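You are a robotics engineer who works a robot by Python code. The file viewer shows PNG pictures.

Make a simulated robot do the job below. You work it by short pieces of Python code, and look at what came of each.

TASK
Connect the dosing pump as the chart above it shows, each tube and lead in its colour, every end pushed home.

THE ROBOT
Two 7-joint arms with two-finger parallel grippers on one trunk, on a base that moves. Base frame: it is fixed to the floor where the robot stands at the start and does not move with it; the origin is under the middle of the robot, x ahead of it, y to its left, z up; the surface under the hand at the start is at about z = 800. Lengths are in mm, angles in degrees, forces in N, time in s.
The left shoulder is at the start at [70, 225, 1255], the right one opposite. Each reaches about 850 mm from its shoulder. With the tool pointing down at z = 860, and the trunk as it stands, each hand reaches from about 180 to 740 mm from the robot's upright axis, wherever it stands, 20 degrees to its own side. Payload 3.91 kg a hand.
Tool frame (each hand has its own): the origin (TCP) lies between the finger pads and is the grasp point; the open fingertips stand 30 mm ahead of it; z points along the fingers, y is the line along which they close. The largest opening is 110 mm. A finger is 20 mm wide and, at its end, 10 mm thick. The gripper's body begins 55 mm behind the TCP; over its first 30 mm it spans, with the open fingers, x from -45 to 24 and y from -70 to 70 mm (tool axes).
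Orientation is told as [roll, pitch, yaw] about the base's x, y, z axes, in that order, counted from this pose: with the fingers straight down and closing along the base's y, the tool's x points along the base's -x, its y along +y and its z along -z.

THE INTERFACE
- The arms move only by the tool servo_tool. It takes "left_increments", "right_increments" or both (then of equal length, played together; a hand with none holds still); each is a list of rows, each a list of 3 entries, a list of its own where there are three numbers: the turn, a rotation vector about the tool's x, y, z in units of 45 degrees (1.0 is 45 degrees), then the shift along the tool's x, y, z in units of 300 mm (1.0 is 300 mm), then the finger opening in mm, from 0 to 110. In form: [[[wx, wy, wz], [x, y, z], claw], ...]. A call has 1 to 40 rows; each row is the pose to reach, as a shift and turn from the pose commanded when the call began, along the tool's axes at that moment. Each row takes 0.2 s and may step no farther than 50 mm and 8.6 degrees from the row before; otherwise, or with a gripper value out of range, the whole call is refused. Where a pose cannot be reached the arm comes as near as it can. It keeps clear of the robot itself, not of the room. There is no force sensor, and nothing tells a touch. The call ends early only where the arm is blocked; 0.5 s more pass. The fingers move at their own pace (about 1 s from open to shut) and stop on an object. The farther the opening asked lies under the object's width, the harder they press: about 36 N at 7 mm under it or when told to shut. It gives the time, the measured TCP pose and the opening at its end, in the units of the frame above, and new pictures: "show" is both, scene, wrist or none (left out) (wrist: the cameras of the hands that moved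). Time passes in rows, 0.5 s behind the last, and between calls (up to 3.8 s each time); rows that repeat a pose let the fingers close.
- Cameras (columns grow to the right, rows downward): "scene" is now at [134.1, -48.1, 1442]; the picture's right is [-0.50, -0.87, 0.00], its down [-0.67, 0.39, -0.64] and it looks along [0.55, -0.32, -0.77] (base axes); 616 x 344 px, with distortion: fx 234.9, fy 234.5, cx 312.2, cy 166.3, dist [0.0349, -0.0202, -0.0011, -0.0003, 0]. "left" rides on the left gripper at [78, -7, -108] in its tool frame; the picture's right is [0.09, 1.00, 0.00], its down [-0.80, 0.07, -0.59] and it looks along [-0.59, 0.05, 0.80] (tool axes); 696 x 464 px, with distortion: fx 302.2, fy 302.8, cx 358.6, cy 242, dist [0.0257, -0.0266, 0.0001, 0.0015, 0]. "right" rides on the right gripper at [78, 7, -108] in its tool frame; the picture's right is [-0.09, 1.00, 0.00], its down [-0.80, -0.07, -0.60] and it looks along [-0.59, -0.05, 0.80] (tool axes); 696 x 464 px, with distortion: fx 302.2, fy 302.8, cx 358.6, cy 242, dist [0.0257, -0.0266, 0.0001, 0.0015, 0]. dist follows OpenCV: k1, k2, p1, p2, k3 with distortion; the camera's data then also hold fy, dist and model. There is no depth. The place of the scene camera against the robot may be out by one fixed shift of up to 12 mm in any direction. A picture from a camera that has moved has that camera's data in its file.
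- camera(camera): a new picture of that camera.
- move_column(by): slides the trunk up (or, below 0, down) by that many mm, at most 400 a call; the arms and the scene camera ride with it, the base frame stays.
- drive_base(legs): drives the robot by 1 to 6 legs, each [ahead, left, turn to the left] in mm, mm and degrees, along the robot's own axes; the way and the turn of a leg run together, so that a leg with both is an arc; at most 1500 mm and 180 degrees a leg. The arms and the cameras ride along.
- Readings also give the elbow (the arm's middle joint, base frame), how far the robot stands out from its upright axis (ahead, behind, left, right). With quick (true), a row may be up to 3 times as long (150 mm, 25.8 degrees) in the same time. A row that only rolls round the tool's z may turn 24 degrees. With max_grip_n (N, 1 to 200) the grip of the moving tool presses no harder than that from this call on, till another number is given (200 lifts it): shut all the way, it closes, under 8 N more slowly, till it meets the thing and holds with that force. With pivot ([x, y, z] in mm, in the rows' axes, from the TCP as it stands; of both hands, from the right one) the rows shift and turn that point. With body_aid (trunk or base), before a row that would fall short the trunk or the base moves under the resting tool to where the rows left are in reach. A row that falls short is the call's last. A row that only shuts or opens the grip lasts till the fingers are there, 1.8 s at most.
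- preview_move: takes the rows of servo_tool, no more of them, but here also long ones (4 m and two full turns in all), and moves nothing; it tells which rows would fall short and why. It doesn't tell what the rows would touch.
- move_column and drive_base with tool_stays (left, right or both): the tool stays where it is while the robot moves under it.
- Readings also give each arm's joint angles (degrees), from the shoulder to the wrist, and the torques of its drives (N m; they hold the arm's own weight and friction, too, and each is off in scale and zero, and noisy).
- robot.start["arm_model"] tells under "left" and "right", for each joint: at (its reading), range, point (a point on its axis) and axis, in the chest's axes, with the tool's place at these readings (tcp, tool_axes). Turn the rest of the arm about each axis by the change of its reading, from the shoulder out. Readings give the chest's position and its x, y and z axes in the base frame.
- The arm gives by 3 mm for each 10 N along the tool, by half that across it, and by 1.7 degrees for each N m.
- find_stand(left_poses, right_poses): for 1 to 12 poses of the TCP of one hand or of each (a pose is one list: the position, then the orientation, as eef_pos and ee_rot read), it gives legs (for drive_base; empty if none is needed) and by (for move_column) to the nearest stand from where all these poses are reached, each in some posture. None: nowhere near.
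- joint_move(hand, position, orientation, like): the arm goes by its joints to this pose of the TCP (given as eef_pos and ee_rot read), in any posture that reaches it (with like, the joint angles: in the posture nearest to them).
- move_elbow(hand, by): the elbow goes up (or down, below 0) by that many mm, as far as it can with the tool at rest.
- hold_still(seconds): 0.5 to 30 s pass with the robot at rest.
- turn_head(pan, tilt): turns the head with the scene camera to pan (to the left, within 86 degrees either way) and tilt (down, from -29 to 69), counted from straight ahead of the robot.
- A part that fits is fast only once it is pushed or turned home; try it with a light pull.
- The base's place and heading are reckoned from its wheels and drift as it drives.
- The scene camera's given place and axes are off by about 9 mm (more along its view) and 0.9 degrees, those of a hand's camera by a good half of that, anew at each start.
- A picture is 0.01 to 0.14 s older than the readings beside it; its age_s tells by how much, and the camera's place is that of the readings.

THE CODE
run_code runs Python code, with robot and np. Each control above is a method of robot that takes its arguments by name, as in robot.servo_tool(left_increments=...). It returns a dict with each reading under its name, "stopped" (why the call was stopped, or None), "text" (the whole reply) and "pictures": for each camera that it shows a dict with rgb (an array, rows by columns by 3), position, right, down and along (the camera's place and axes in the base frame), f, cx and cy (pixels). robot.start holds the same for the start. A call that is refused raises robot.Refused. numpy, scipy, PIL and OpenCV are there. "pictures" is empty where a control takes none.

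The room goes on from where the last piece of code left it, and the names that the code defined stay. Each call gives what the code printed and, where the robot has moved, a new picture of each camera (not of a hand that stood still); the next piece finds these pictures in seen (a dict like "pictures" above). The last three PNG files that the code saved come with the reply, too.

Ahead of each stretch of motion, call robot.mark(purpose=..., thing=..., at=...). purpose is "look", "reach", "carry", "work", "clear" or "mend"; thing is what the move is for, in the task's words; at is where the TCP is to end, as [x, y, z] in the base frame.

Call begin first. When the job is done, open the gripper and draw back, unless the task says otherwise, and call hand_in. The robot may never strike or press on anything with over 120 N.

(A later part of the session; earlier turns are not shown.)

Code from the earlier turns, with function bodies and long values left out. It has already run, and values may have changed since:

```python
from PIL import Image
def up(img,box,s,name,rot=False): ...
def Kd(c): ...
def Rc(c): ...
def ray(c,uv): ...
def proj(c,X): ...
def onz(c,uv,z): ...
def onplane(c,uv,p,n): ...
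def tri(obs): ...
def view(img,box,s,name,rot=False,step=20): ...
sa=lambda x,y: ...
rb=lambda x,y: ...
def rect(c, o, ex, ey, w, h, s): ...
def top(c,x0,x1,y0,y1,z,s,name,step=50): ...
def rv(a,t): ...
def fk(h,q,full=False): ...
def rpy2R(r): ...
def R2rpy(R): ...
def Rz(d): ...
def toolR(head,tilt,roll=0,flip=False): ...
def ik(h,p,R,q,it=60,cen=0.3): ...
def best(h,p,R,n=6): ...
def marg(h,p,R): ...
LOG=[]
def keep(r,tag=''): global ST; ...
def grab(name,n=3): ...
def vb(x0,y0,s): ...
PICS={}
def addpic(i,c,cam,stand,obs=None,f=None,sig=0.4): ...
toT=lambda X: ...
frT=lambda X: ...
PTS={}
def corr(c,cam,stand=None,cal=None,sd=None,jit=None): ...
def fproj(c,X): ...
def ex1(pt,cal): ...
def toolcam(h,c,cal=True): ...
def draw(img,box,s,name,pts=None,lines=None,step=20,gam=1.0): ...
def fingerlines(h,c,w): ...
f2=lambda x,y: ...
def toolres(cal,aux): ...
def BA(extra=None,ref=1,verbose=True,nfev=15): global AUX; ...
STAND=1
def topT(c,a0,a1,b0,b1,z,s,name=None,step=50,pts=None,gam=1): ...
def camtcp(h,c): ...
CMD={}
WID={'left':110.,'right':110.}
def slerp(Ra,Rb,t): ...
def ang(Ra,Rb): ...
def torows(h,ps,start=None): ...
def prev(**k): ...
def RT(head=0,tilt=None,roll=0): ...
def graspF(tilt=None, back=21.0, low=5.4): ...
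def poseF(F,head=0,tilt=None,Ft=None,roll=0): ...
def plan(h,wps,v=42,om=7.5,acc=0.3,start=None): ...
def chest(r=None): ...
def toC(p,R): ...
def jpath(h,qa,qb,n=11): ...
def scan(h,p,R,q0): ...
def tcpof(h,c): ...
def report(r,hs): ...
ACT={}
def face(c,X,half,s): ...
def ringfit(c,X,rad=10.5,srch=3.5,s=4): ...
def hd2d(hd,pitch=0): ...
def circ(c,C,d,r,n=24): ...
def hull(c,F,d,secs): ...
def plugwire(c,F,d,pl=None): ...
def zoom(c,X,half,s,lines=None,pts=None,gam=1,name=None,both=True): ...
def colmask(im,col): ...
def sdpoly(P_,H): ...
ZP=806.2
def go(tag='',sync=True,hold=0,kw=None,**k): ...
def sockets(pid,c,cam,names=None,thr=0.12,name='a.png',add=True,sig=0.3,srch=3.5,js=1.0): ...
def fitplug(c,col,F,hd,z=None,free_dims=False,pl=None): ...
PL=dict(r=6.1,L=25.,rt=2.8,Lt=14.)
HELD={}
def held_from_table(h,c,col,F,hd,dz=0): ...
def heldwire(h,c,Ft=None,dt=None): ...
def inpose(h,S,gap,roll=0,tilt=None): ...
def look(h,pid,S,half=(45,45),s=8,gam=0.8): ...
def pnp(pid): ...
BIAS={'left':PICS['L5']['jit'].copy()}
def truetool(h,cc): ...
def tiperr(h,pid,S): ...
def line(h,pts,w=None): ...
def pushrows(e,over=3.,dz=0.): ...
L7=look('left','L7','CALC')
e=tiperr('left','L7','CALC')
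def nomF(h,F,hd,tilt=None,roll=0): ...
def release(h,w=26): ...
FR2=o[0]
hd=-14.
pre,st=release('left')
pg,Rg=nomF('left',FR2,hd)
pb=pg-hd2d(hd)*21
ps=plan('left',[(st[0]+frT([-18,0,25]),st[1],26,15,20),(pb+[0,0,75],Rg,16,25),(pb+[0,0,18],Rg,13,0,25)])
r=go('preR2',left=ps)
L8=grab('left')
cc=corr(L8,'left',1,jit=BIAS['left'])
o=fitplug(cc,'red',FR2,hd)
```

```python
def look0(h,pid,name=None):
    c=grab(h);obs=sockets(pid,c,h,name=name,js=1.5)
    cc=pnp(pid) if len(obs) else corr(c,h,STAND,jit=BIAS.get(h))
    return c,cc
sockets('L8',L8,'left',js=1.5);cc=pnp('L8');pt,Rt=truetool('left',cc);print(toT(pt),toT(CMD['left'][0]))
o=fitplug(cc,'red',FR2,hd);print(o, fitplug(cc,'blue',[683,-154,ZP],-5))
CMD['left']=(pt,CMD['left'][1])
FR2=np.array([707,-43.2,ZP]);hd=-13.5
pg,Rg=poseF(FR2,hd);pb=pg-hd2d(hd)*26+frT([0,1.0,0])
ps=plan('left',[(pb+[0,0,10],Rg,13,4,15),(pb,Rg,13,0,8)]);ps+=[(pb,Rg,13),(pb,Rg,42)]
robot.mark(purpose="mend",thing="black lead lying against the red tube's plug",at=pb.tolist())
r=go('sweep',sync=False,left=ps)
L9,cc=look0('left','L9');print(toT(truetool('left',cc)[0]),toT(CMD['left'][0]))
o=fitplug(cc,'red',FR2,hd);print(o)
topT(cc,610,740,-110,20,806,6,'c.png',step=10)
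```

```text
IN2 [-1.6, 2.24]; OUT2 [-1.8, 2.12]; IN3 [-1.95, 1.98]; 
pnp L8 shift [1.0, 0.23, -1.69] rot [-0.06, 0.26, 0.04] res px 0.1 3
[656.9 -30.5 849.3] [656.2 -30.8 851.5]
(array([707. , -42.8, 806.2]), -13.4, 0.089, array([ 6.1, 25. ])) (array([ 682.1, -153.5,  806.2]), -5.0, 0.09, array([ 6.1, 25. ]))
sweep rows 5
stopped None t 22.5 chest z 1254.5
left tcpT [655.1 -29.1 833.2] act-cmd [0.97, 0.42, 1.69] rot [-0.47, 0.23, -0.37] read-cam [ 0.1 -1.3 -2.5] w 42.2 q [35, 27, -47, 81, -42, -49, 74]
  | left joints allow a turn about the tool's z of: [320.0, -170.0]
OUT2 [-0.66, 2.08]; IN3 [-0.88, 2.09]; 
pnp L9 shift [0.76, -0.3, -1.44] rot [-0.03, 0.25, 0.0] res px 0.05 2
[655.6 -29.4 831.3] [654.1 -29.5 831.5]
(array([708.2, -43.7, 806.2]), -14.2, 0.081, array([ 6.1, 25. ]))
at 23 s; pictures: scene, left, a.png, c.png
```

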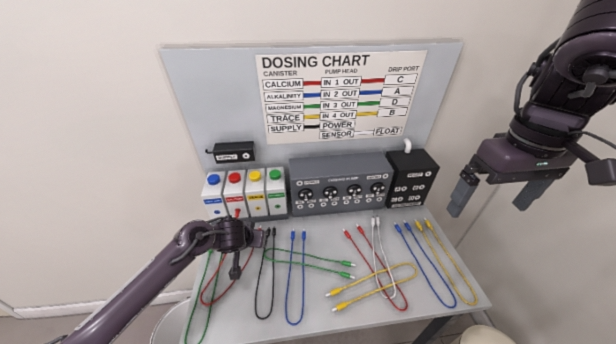

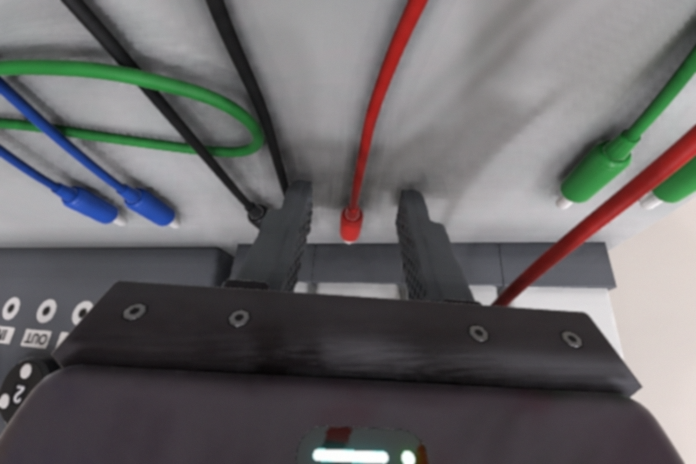

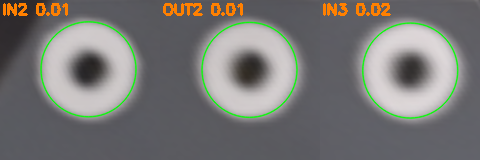

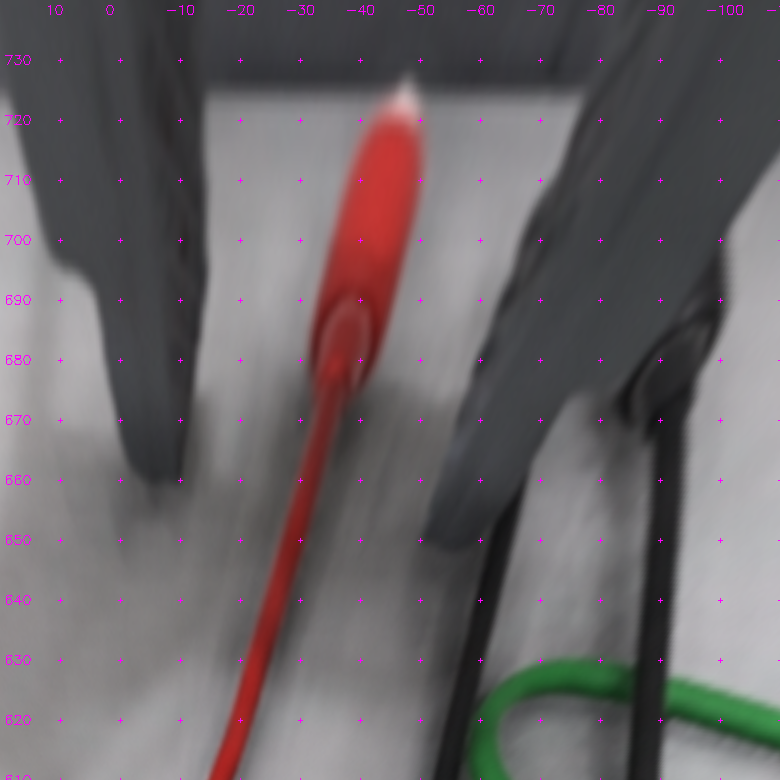

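```python
CMD['left']=(truetool('left',cc)[0],CMD['left'][1])
FR2=np.array([707.5,-43.3,ZP]);hd=-13.7
pg,Rg=poseF(FR2,hd);p0=CMD['left'][0]
ps=[(p0+(pg-p0)*t+[0,0,dz],Rg,w) for t,dz,w in((0.04,.5,26),(0.12,.8,22),(.3,.8,22),(.55,.8,22),(.8,.5,22),(.95,.2,22),(1,0,22),(1,0,2))]
robot.mark(purpose="reach",thing="red tube",at=pg.tolist())
r=go('graspR2',sync=False,left=ps,hold=1)
L10,cc=look0('left','L10');print(toT(truetool('left',cc)[0]),toT(CMD['left'][0]))
def setheld(h,cc,col,F,hd,show=True):
    o=fitplug(cc,col,F,hd);p,R=truetool(h,cc);HELD[h]=((frT(o[0])-p)@R,hd2d(o[1])@R)
    print('held',o[:3],'Ft',HELD[h][0],'dt',np.round(HELD[h][1],3).tolist())
    if show: zoom(cc,frT(o[0])-hd2d(o[1])*8,(45,40),8,heldwire(h,cc),name='b.png',gam=0.7)
setheld('left',cc,'red',FR2,hd)
```

```text
graspR2 rows 9
stopped None t 25.0 chest z 1254.5
left tcpT [680.4 -37.8 834.3] act-cmd [0.46, -1.27, 2.81] rot [-0.31, 0.34, -0.16] read-cam [-0.7  1.1 -1.7] w 11.7 q [39, 24, -47, 74, -41, -48, 72]
  | left joints allow a turn about the tool's z of: [320.0, -160.0]
IN2 [-0.13, 2.77]; OUT2 [-0.16, 2.69]; 
pnp L10 shift [0.59, -0.27, -1.95] rot [-0.01, 0.28, -0.03] res px 0.08 2
[680.7 -38.2 831.8] [679.9 -36.6 831.5]
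held (array([708.1, -45.3, 806.2]), -14.4, 0.071) Ft [-10.8  -0.1  36.7] dt [-0.853, -0.009, 0.522]
at 25 s; pictures: scene, left, b.png
```

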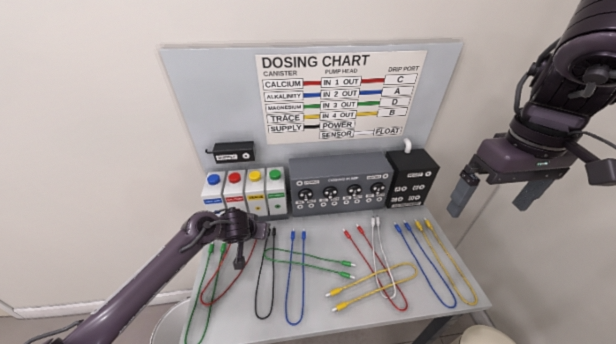

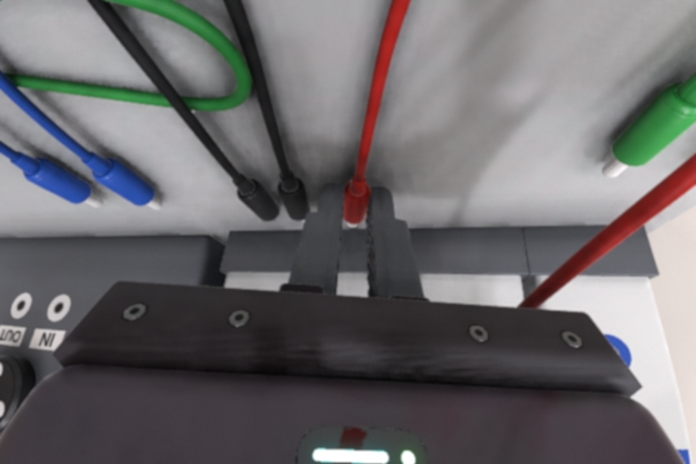

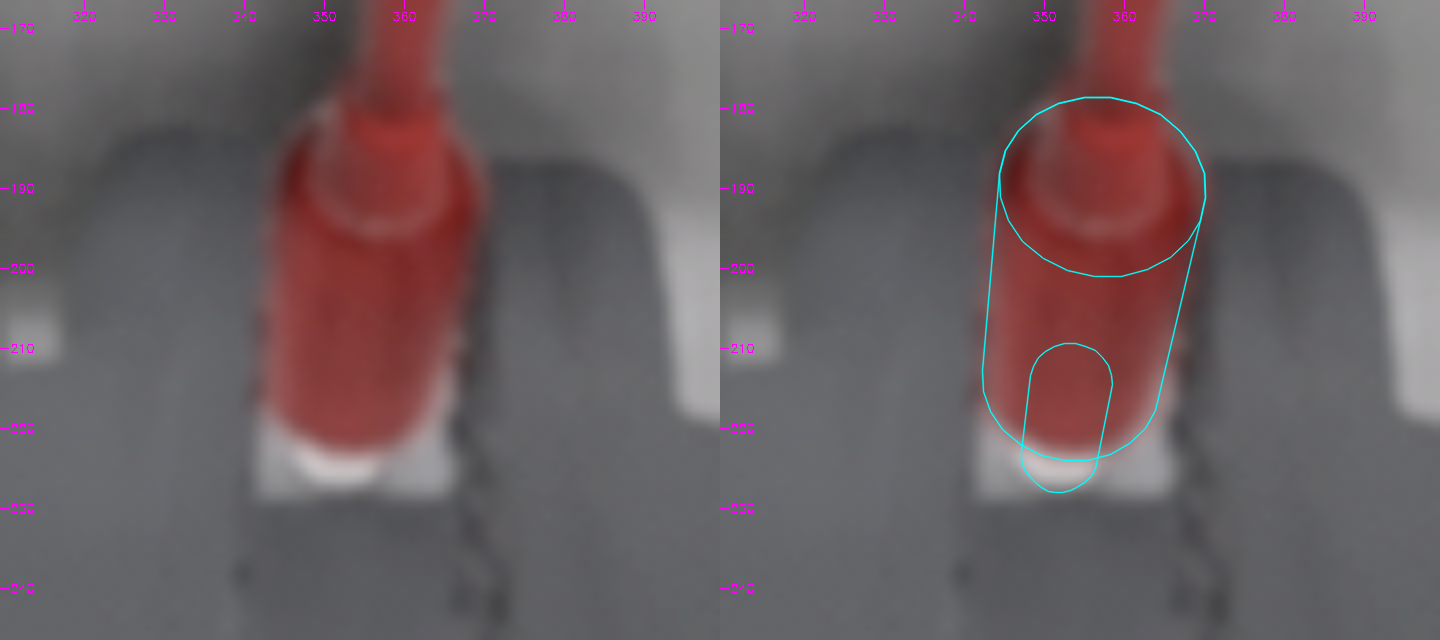

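```python
CMD['left']=(truetool('left',cc)[0],CMD['left'][1])
def carry(h,S,vias=None,gap=6,lift=45,tag='carry',thing='',roll=0,v=40):
    p1,R1_=inpose(h,PTS[S],gap,roll);p0,R0_=CMD[h]
    wps=[(p0+[0,0,lift],R0_,2,20,28)]+(vias or [])+[(p1+frT([-18,0,4]),R1_,2,14,26),(p1,R1_,2,0,10)]
    robot.mark(purpose="carry",thing=thing,at=p1.tolist())
    return go(tag,sync=False,**{h:plan(h,wps,v=v)})
def look(h,pid,S,half=(45,40),s=8,gam=0.7,hole=None,free=True,names=None):
    c=grab(h);obs=sockets(pid,c,h,js=1.5,names=names)
    cc=pnp(pid) if obs else corr(c,h,STAND,jit=BIAS.get(h))
    n=frT([1,0,0])
    zoom(cc,PTS[S]+frT([-12,0,0]),half,s,heldwire(h,c)+[circ(cc,PTS[S],n,9.5),circ(cc,PTS[S],n,3.3)],name='b.png',gam=gam)
    print('hole px',np.round(fproj(cc,PTS[S])[0],2).tolist(),'true-cmd',np.round(toT(truetool(h,cc)[0]-CMD[h][0]),2).tolist())
    return c,cc
r=carry('left','IN1',tag='carryR2',thing='red tube')
L11,cc=look('left','L11','IN1');e=tiperr('left','L11','IN1')
```

```text
carryR2 rows 10
stopped None t 27.5 chest z 1254.5
left tcpT [ 694.4 -182.6  882.7] act-cmd [-0.28, 1.04, 0.3] rot [-0.09, 0.36, -0.17] read-cam [ 0.1 -0.3 -0.9] w 11.7 q [48, 0, -52, 60, -36, -66, 84]
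  | left joints allow a turn about the tool's z of: [350.0, -120.0]
TRACE [1.1, 1.17]; MAG [1.19, 1.04]; OUT1 [1.01, 1.25]; IN2 [1.19, 1.41]; OUT2 [1.15, 1.27]; IN3 [1.31, 1.3]; 
pnp L11 shift [0.2, -0.81, -0.6] rot [-0.0, 0.21, -0.08] res px 0.22 6
hole px [351.51, 231.26] true-cmd [-0.26, 0.07, -0.73]
pnp L11 shift [0.2, -0.81, -0.6] rot [-0.0, 0.21, -0.08] res px 0.22 6
socket-tip (a,b,z) [6.52, 0.28, 1.14] socket-F [20.52, 0.09, 1.01] yaw -0.8 pitch -0.6
at 27 s; pictures: scene, left, a.png, b.png
```

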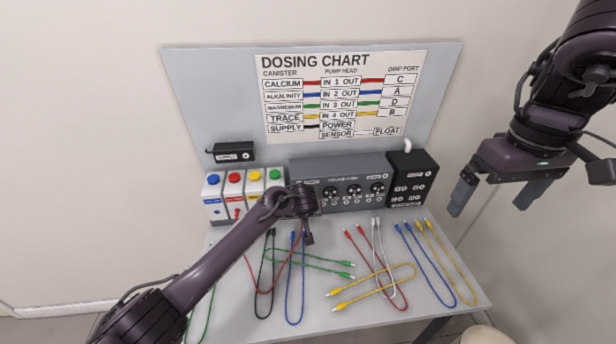

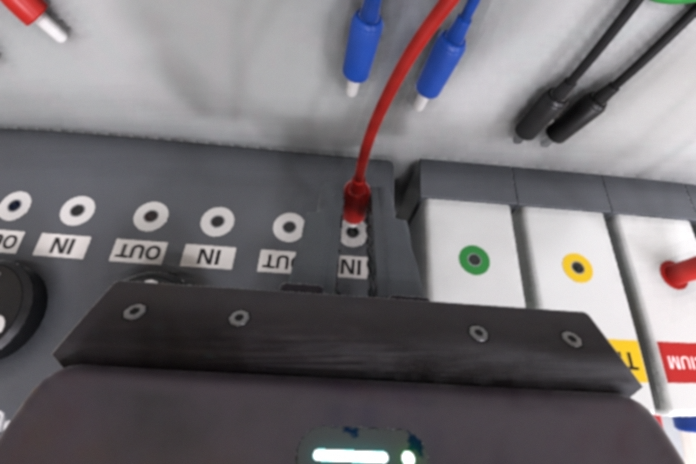

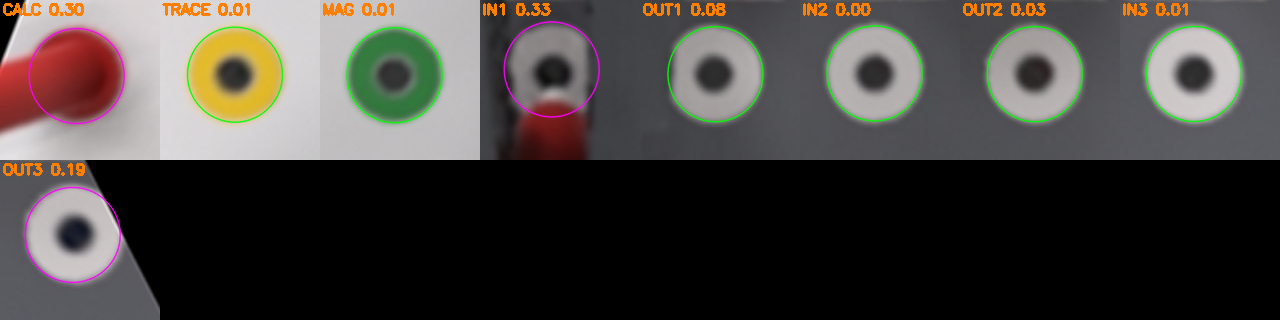

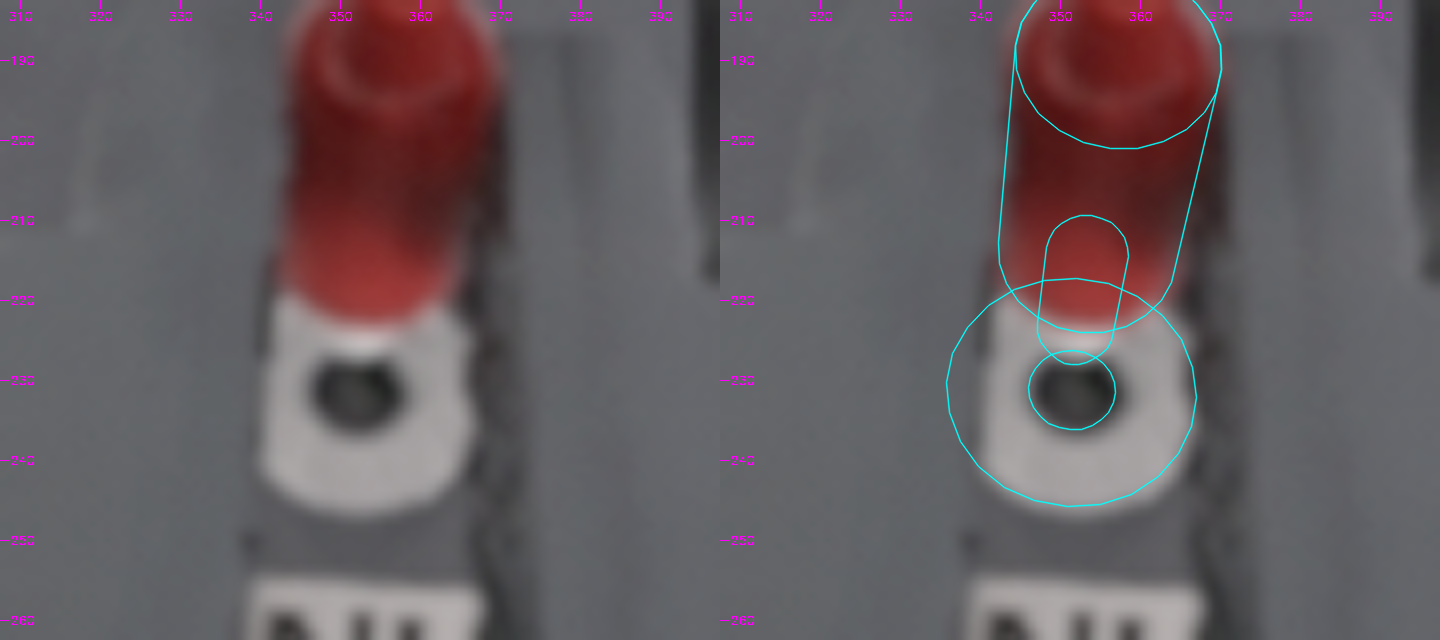

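```python
def pushpull(h,e,thing,over=3.3,pull=1.5,tag='push'):
    rows=pushrows(e,over);end=rows[-1]
    rows+=[end,[end[0]-over*.7,end[1],end[2]],[end[0]-over-pull,end[1],end[2]]]
    robot.mark(purpose="work",thing=thing,at=(CMD[h][0]+frT([e[0]+14,e[1],e[2]])).tolist())
    return go(tag,sync=False,**{h:line(h,rows)})
PICS['L11']['obs']['IN1']=np.array([352.1,231.7])
r=pushpull('left',e+[0,0.25,0.2],'red tube')
L12,cc=look('left','L12','IN1');e=tiperr('left','L12','IN1')
```

```text
push rows 11
stopped None t 29.9 chest z 1254.5
left tcpT [ 713.6 -182.5  885.4] act-cmd [-0.16, 0.68, 1.61] rot [-0.02, 0.48, -0.19] read-cam [ 0.  -1.1 -3.1] w 11.7 q [51, -2, -51, 53, -34, -64, 81]
  | left joints allow a turn about the tool's z of: [340.0, -110.0]
TRACE [1.35, 1.44]; MAG [1.22, 1.42]; OUT1 [0.58, 1.48]; IN2 [0.44, 1.74]; OUT2 [0.16, 1.63]; IN3 [0.09, 1.66]; 
pnp L12 shift [0.95, -0.75, -1.29] rot [0.05, 0.22, -0.01] res px 0.24 6
hole px [352.76, 213.18] true-cmd [0.59, -0.05, -0.14]
pnp L12 shift [0.95, -0.75, -1.29] rot [0.05, 0.22, -0.01] res px 0.24 6
socket-tip (a,b,z) [-13.29, -0.22, -0.69] socket-F [0.71, -0.39, -0.86] yaw -0.7 pitch -0.7
at 30 s; pictures: scene, left, a.png, b.png
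```

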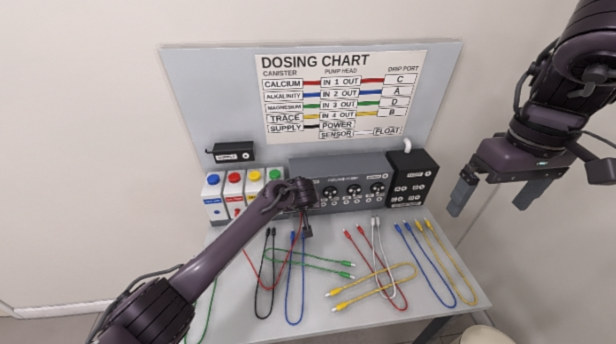

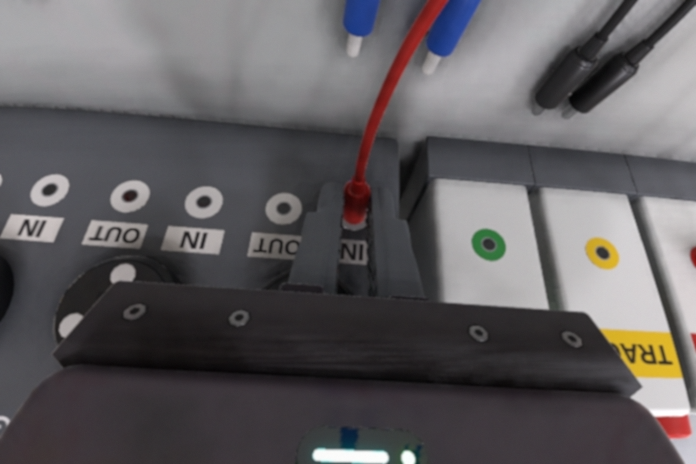

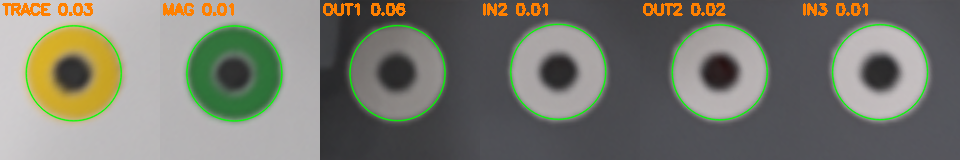

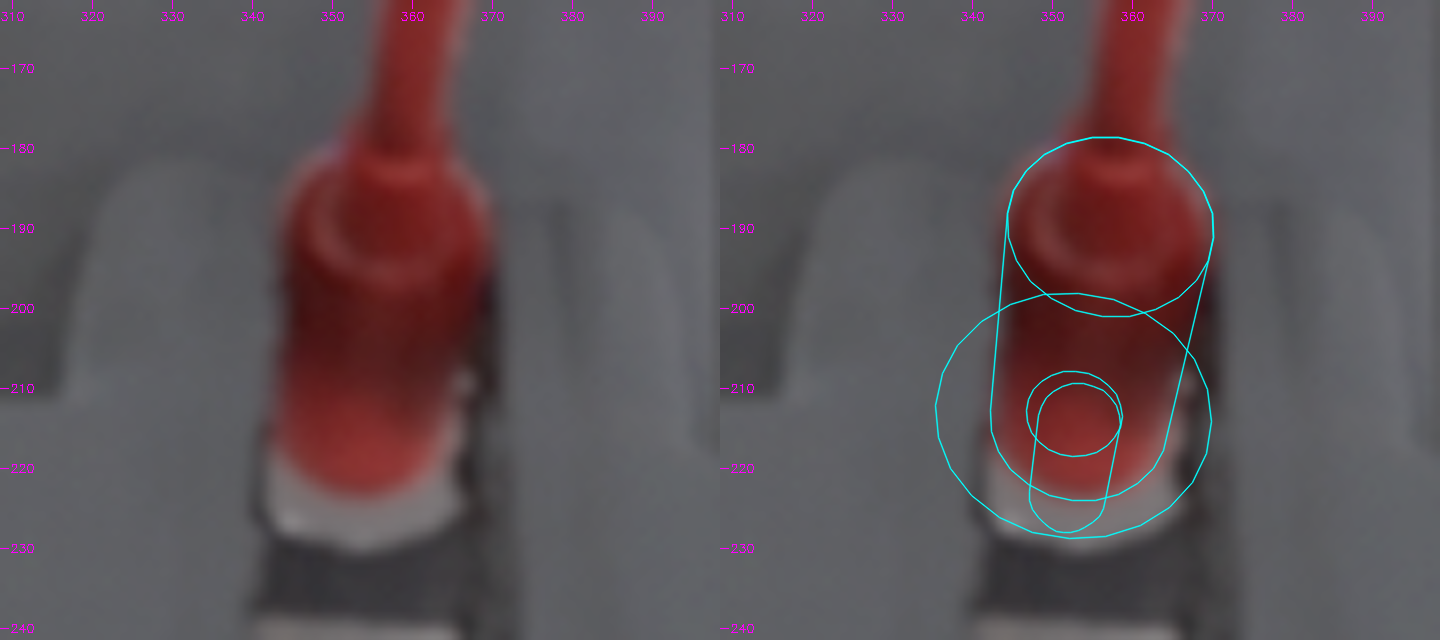

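```python
pa=truetool('left',cc)[0]
r=go('pullR2',sync=False,left=line('left',[[-1.0,0,0]]),hold=1)
L13,cc=look('left','L13','IN1');e=tiperr('left','L13','IN1');print('moved',np.round(toT(truetool('left',cc)[0]-pa),2).tolist())
```

```text
pullR2 rows 2
stopped None t 30.5 chest z 1254.1
left tcpT [ 713.4 -181.9  884.8] act-cmd [0.71, 1.21, 1.0] rot [-0.1, 0.15, -0.26] read-cam [-0.1 -1.5 -2.7] w 11.7 q [51, -2, -51, 54, -34, -64, 81]
  | left joints allow a turn about the tool's z of: [340.0, -120.0]
TRACE [1.71, 1.32]; MAG [1.57, 1.18]; OUT1 [1.01, 1.03]; IN2 [0.87, 1.23]; OUT2 [0.63, 1.05]; IN3 [0.54, 0.98]; 
pnp L13 shift [0.88, -1.03, -0.93] rot [-0.05, 0.2, -0.01] res px 0.24 6
hole px [352.69, 213.25] true-cmd [1.41, 0.11, -0.36]
pnp L13 shift [0.88, -1.03, -0.93] rot [-0.05, 0.2, -0.01] res px 0.24 6
socket-tip (a,b,z) [-13.27, -0.24, -0.73] socket-F [0.72, -0.44, -0.81] yaw -0.8 pitch -0.4
moved [-0.18, 0.16, -0.22]
at 31 s; pictures: scene, a.png, b.png
```

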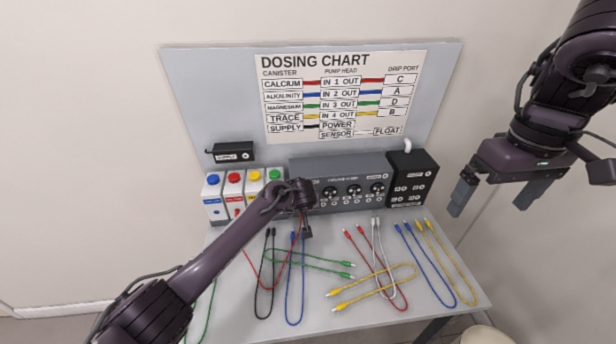

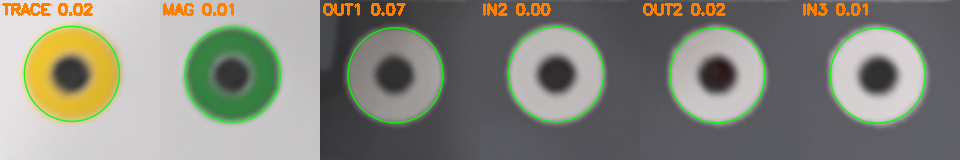

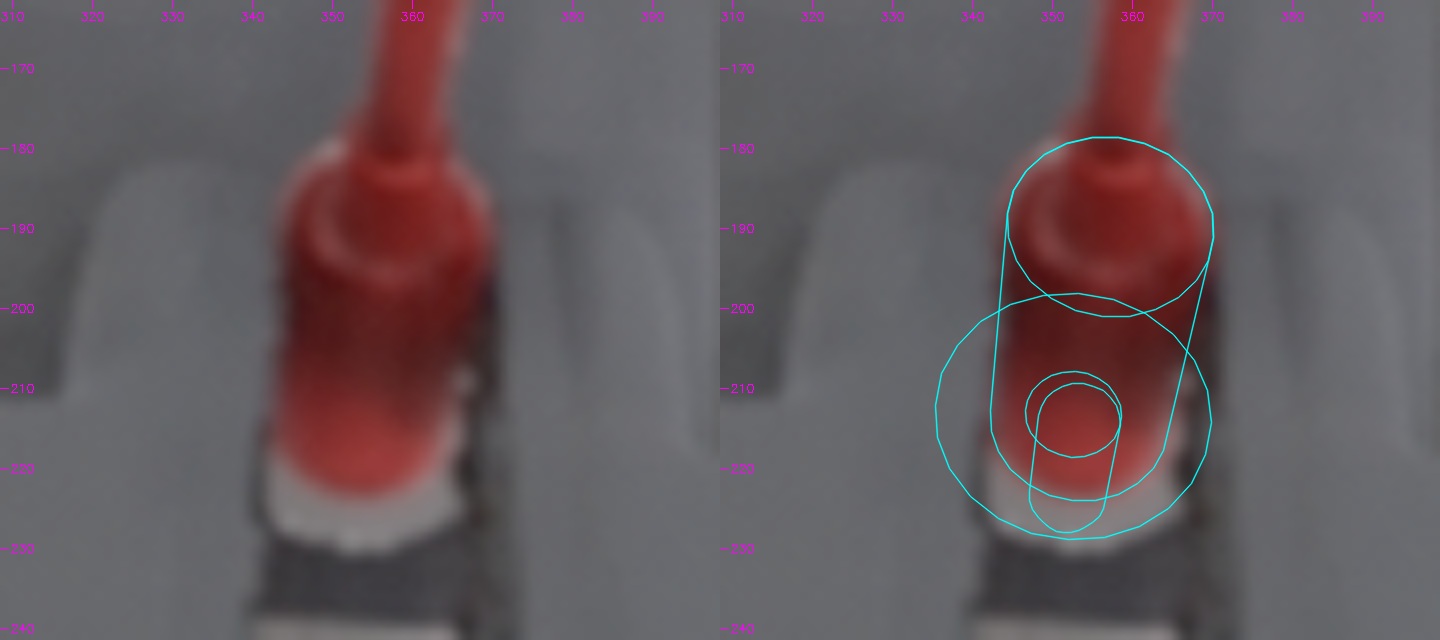

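```python
BIAS['left']=PICS['L13']['jit'].copy()
GR2=grab('right');SC=grab('scene')
view(GR2['rgb'],(440,30,696,290),5,'a.png')
view(SC['rgb'],(180,150,400,344),6,'b.png')
cc=corr(L11,'left',1,jit=PICS['L11']['jit'])
# red tube in L11, assumed drooping heights
for uv,z in(((366,150),855),((378,115),853),((400,70),850),((425,32),847),((448,2),845)): print(toT(onz(cc,uv,z)))
```

```text
[ 670.6 -182.2  855. ]
[ 654.6 -179.7  853. ]
[ 639.5 -175.2  850. ]
[ 629.8 -170.3  847. ]
[ 623.  -166.1  845. ]
at 31 s; pictures: a.png, b.png
```

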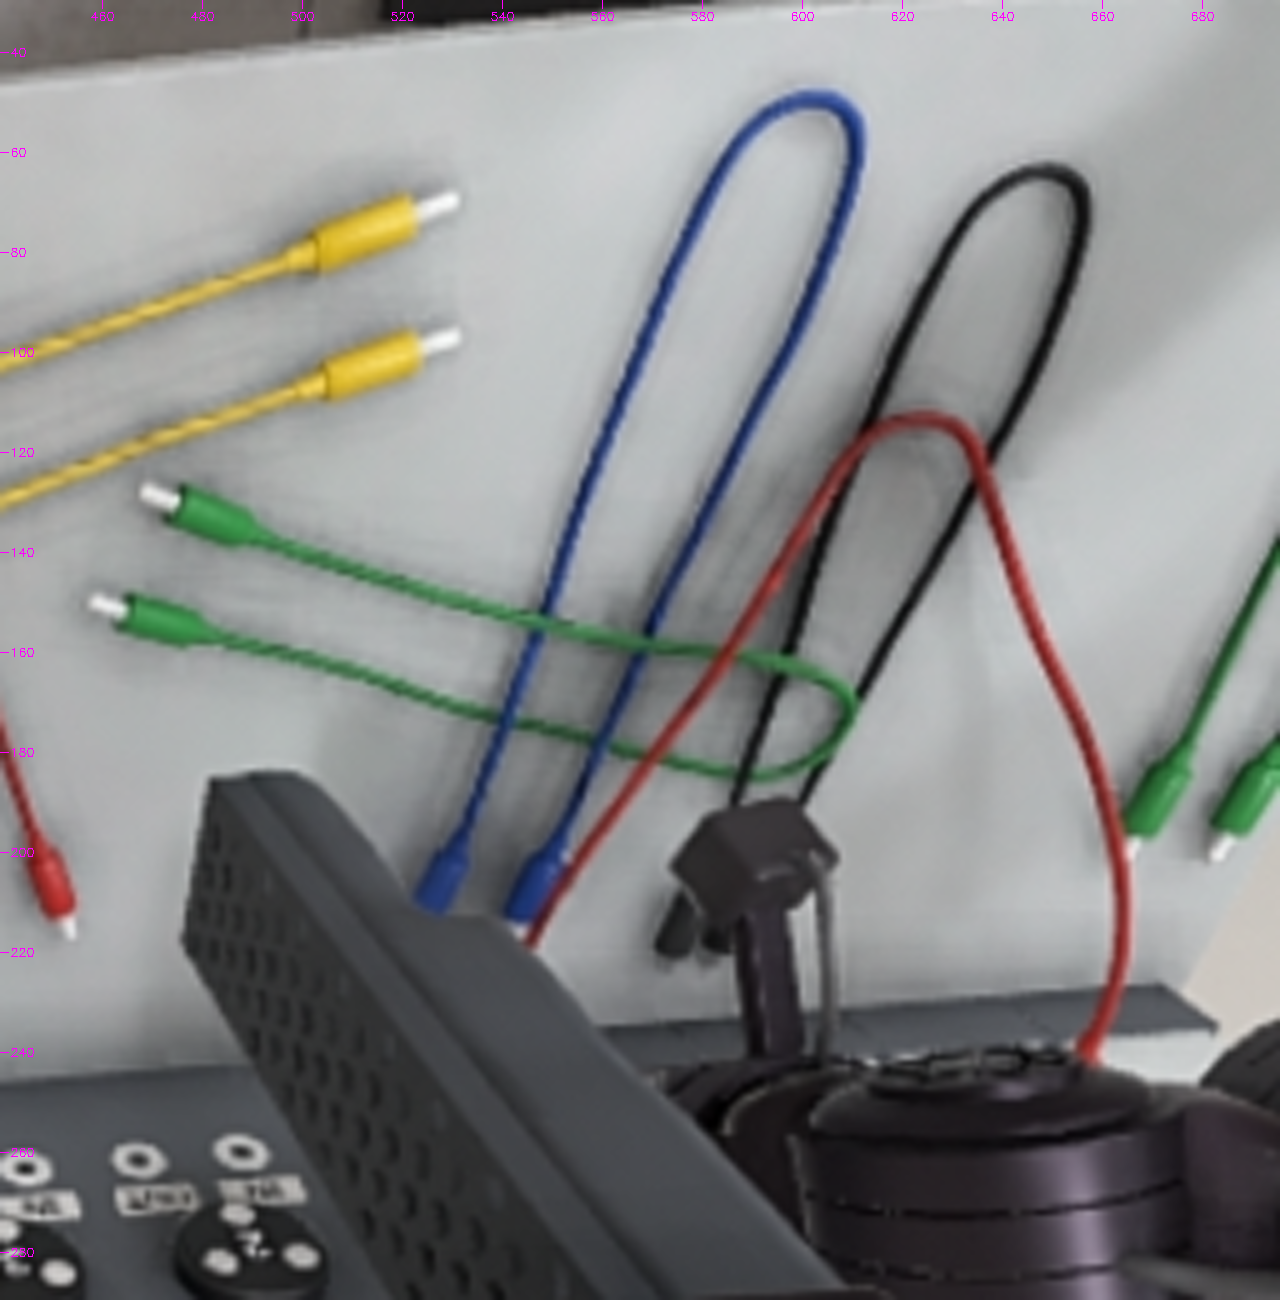

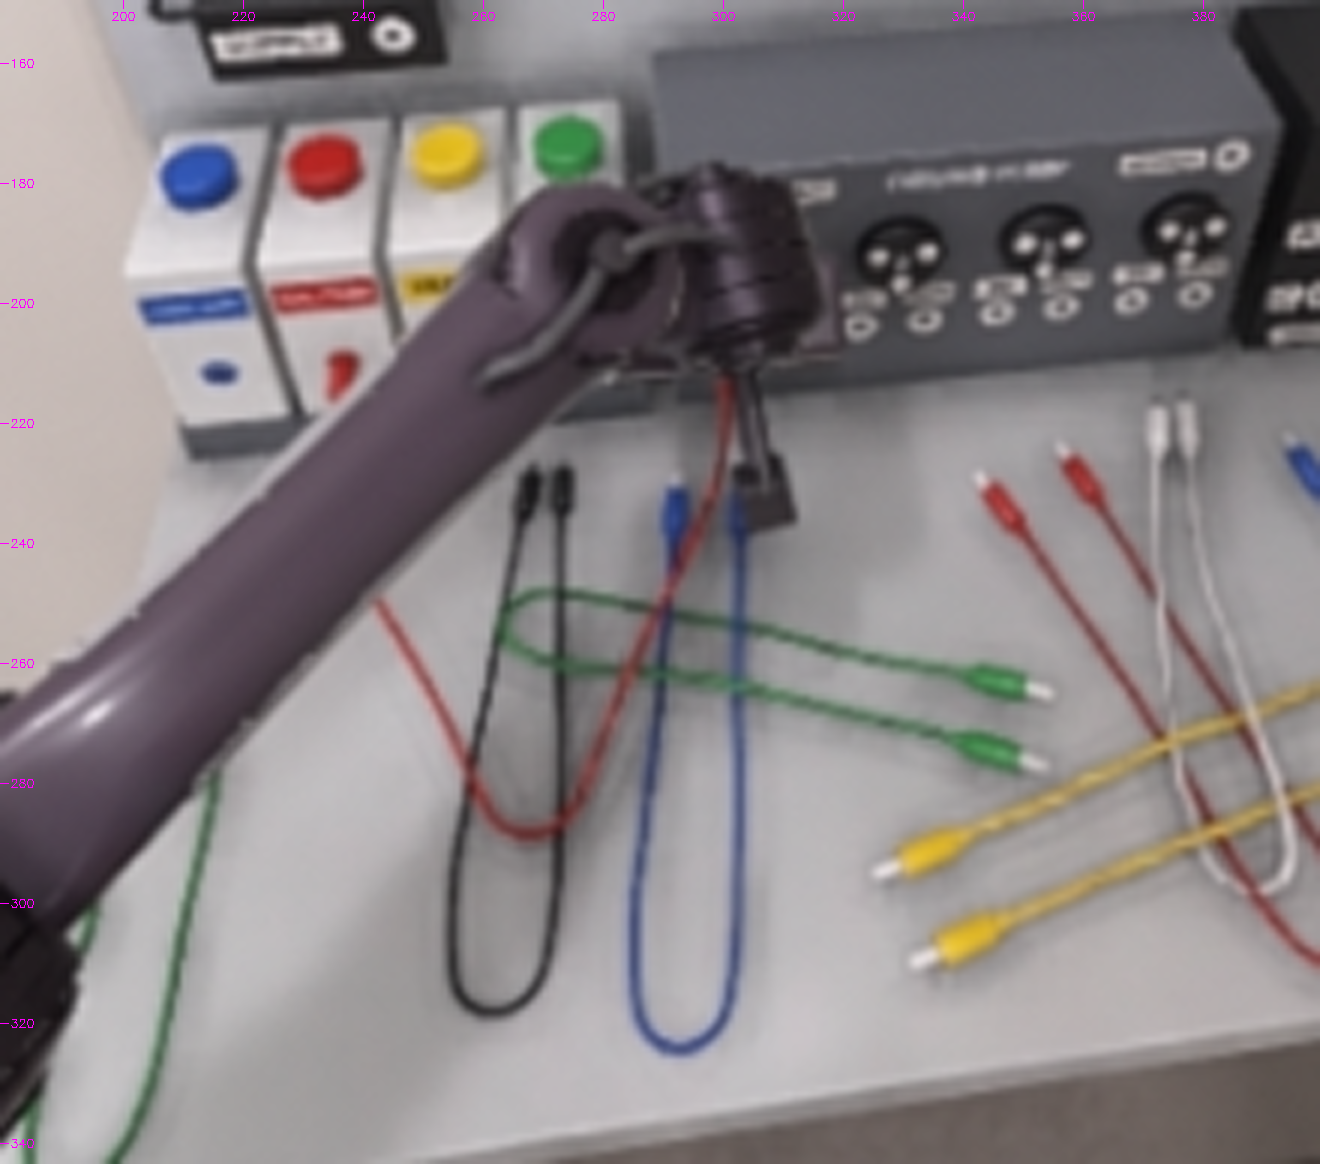

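```python
def letgo(h,thing,w=26,neutral=1.4):
    p,R=CMD[h];p=p+frT([neutral,0,0])
    robot.mark(purpose="clear",thing=thing,at=(p+frT([-18,0,25])).tolist())
    return [(p,R,WID[h]),(p,R,w)],(p,R,w)
pre,st=letgo('left','red tube')
pk,Rk=poseF([640,-15,925],-8)
ps=pre+plan('left',[(st[0]+frT([-20,0,28]),st[1],26,15,20),(st[0]+frT([-45,40,55]),st[1],26,30),(pk,Rk,26)],start=st)
robot.mark(purpose="clear",thing="red tube",at=pk.tolist())
r=go('clearR2',sync=False,left=ps)
pR,RR=poseF([625,-225,915],-4)
for q0 in([40,15,-50,90,-25,-70,70],[35,15,-45,90,-15,-72,55]):
    q,e,m,el=ik('right',*toC(pR,RR),q0,60,0);print(q,e,m)
jpath('right',ST['right_joint angles'],q,6)
L14,cc=look0('left','L14','a.png')
```

```text
clearR2 rows 11
stopped None t 33.6 chest z 1256.5
left tcpT [612.7  -8.8 949.2] act-cmd [0.81, 2.2, -1.13] rot [-0.09, 0.21, -0.04] read-cam [ 0.1 -0.9 -0.7] w 25.8 q [20, 3, -4, 100, -74, -83, 73]
  | left joints allow a turn about the tool's z of: [290.0, -230.0]
[ 19.1   9.5 -24.  103.2 -41.5 -87.9  70.3] 3.250968441522195e-13 27.13567477638904
[ 17.5  10.7 -27.  104.8 -24.2 -87.8  56.2] 5.047544892346953e-13 27.19669313899786
0.0 tcp [ 433.5 -474.5 1190.2] wrist [ 433.2 -474.9 1380.2] elbow [ 155.4 -582.3 1458.9] z [ 0.  0. -1.]
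0.2 tcp [ 509.8 -520.7 1130.7] wrist [ 439.5 -546.  1305.4] elbow [ 138.7 -647.8 1350.3] z [ 0.4  0.1 -0.9]
0.4 tcp [ 574.8 -527.7 1060.9] wrist [ 453.8 -553.5 1205.1] elbow [ 140.2 -660.9 1223.7] z [ 0.6  0.1 -0.8]
0.6 tcp [ 618.  -482.8  989.5] wrist [ 476.6 -489.7 1116.2] elbow [ 160.5 -618.9 1105. ] z [ 0.7  0.  -0.7]
0.8 tcp [ 629.3 -376.7  938.5] wrist [ 496.8 -367.1 1074.4] elbow [ 192.7 -529.9 1018. ] z [ 0.7 -0.1 -0.7]
1.0 tcp [ 596.6 -223.   940.3] wrist [ 496.1 -216.  1101.4] elbow [ 224.6 -410.1  979.4] z [ 0.5 -0.  -0.8]
ALK [0.65, 0.13]; MAG [0.85, -0.23]; OUT1 [0.41, -0.24]; IN2 [0.3, -0.14]; OUT2 [0.24, -0.24]; IN3 [0.12, -0.38]; OUT3 [-0.19, -0.46]; 
pnp L14 shift [0.42, -0.95, 0.37] rot [-0.03, 0.11, 0.06] res px 0.25 7
at 34 s; pictures: scene, left, a.png
```

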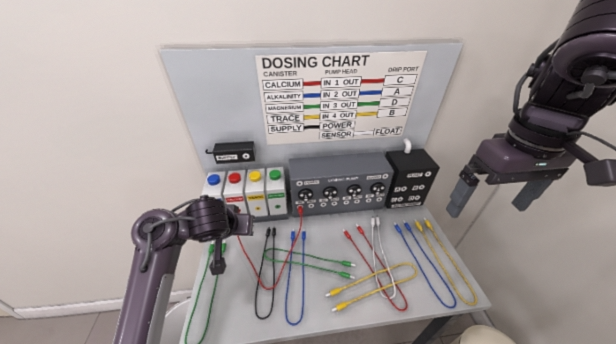

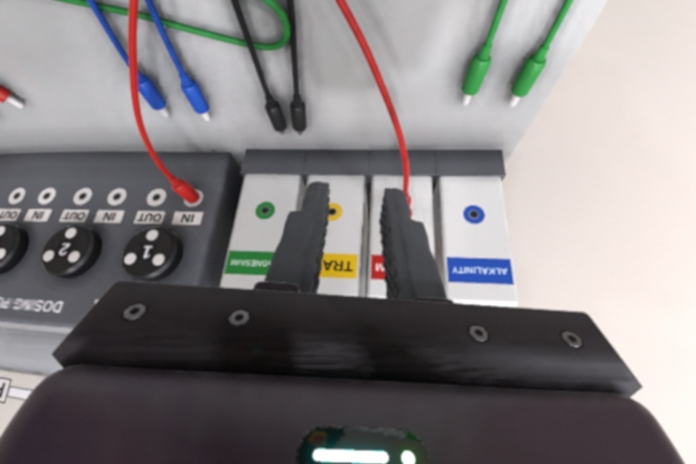

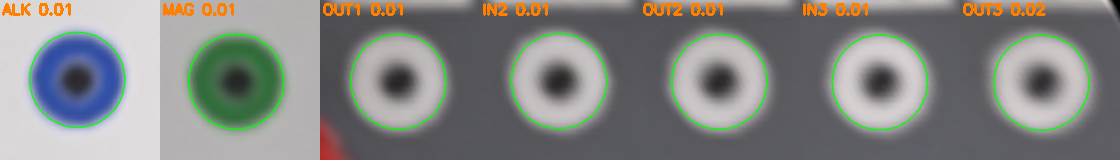

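```python
def seatview(cc,ks,half=22,s=8,name='c.png',gam=0.8):
    n=frT([1,0,0]);t=[zoom(cc,PTS[k]-n*10,half,s,plugwire(cc,PTS[k],n)[:2]+[circ(cc,PTS[k],n,9.5)],gam=gam) for k in ks]
    while len(t)%2 and len(t)>2: t.append(t[0]*0)
    Image.fromarray(np.vstack([np.hstack(t[i:i+2]) for i in range(0,len(t),2)])).save(name)
seatview(cc,['IN1'],22,14)
CMD['left']=(truetool('left',cc)[0],CMD['left'][1])
pR,RR=poseF([615,-225,915],-4)
q,e,m,el=ik('right',*toC(pR,RR),[40,15,-50,90,-25,-70,70],60,0)
robot.mark(purpose="reach",thing="blue tube",at=pR.tolist())
r=keep(robot.joint_move(hand='right',position=pR.tolist(),orientation=R2rpy(RR).tolist(),like=q.tolist()),'jR')
CMD['right']=(pR,RR);report(r,['right'])
R2=grab('right');sockets('R2',R2,'right',js=1.5)
cc=pnp('R2');print(toT(truetool('right',cc)[0]-CMD['right'][0]))
print(fitplug(cc,'blue',[678,-189,ZP],-4),fitplug(cc,'red',[661,-325,ZP],21))
```

```text
stopped None t 38.5 chest z 1256.1
right tcpT [ 587.3 -223.8  940.1] act-cmd [0.69, -0.76, -0.2] rot [-0.15, 0.02, -0.12] read-cam [-0.8  1.   0.2] w 110.0 q [18, 10, -24, 106, -42, -89, 71]
TRACE [-0.83, 0.4]; OUT1 [-1.3, 0.54]; IN2 [-1.52, 0.72]; OUT2 [-1.54, 0.72]; IN4 [-1.57, 0.74]; OUT4 [-1.45, 0.74]; A [-1.27, 0.12]; B [-1.28, 0.18]; C [-1.84, 0.63]; D [-1.32, 0.44]; FLOAT [-1.25, 0.34]; 
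pnp R2 shift [0.39, 1.75, -0.76] rot [-0.04, -0.01, -0.06] res px 0.39 11
[ 1.1  0.8 -0.9]
(array([ 677.2, -188.8,  806.2]), -8.1, 0.07, array([ 6.1, 25. ])) (array([ 661.1, -324.7,  806.2]), 21.0, 0.046, array([ 6.1, 25. ]))
at 38 s; pictures: scene, right, c.png, a.png
```

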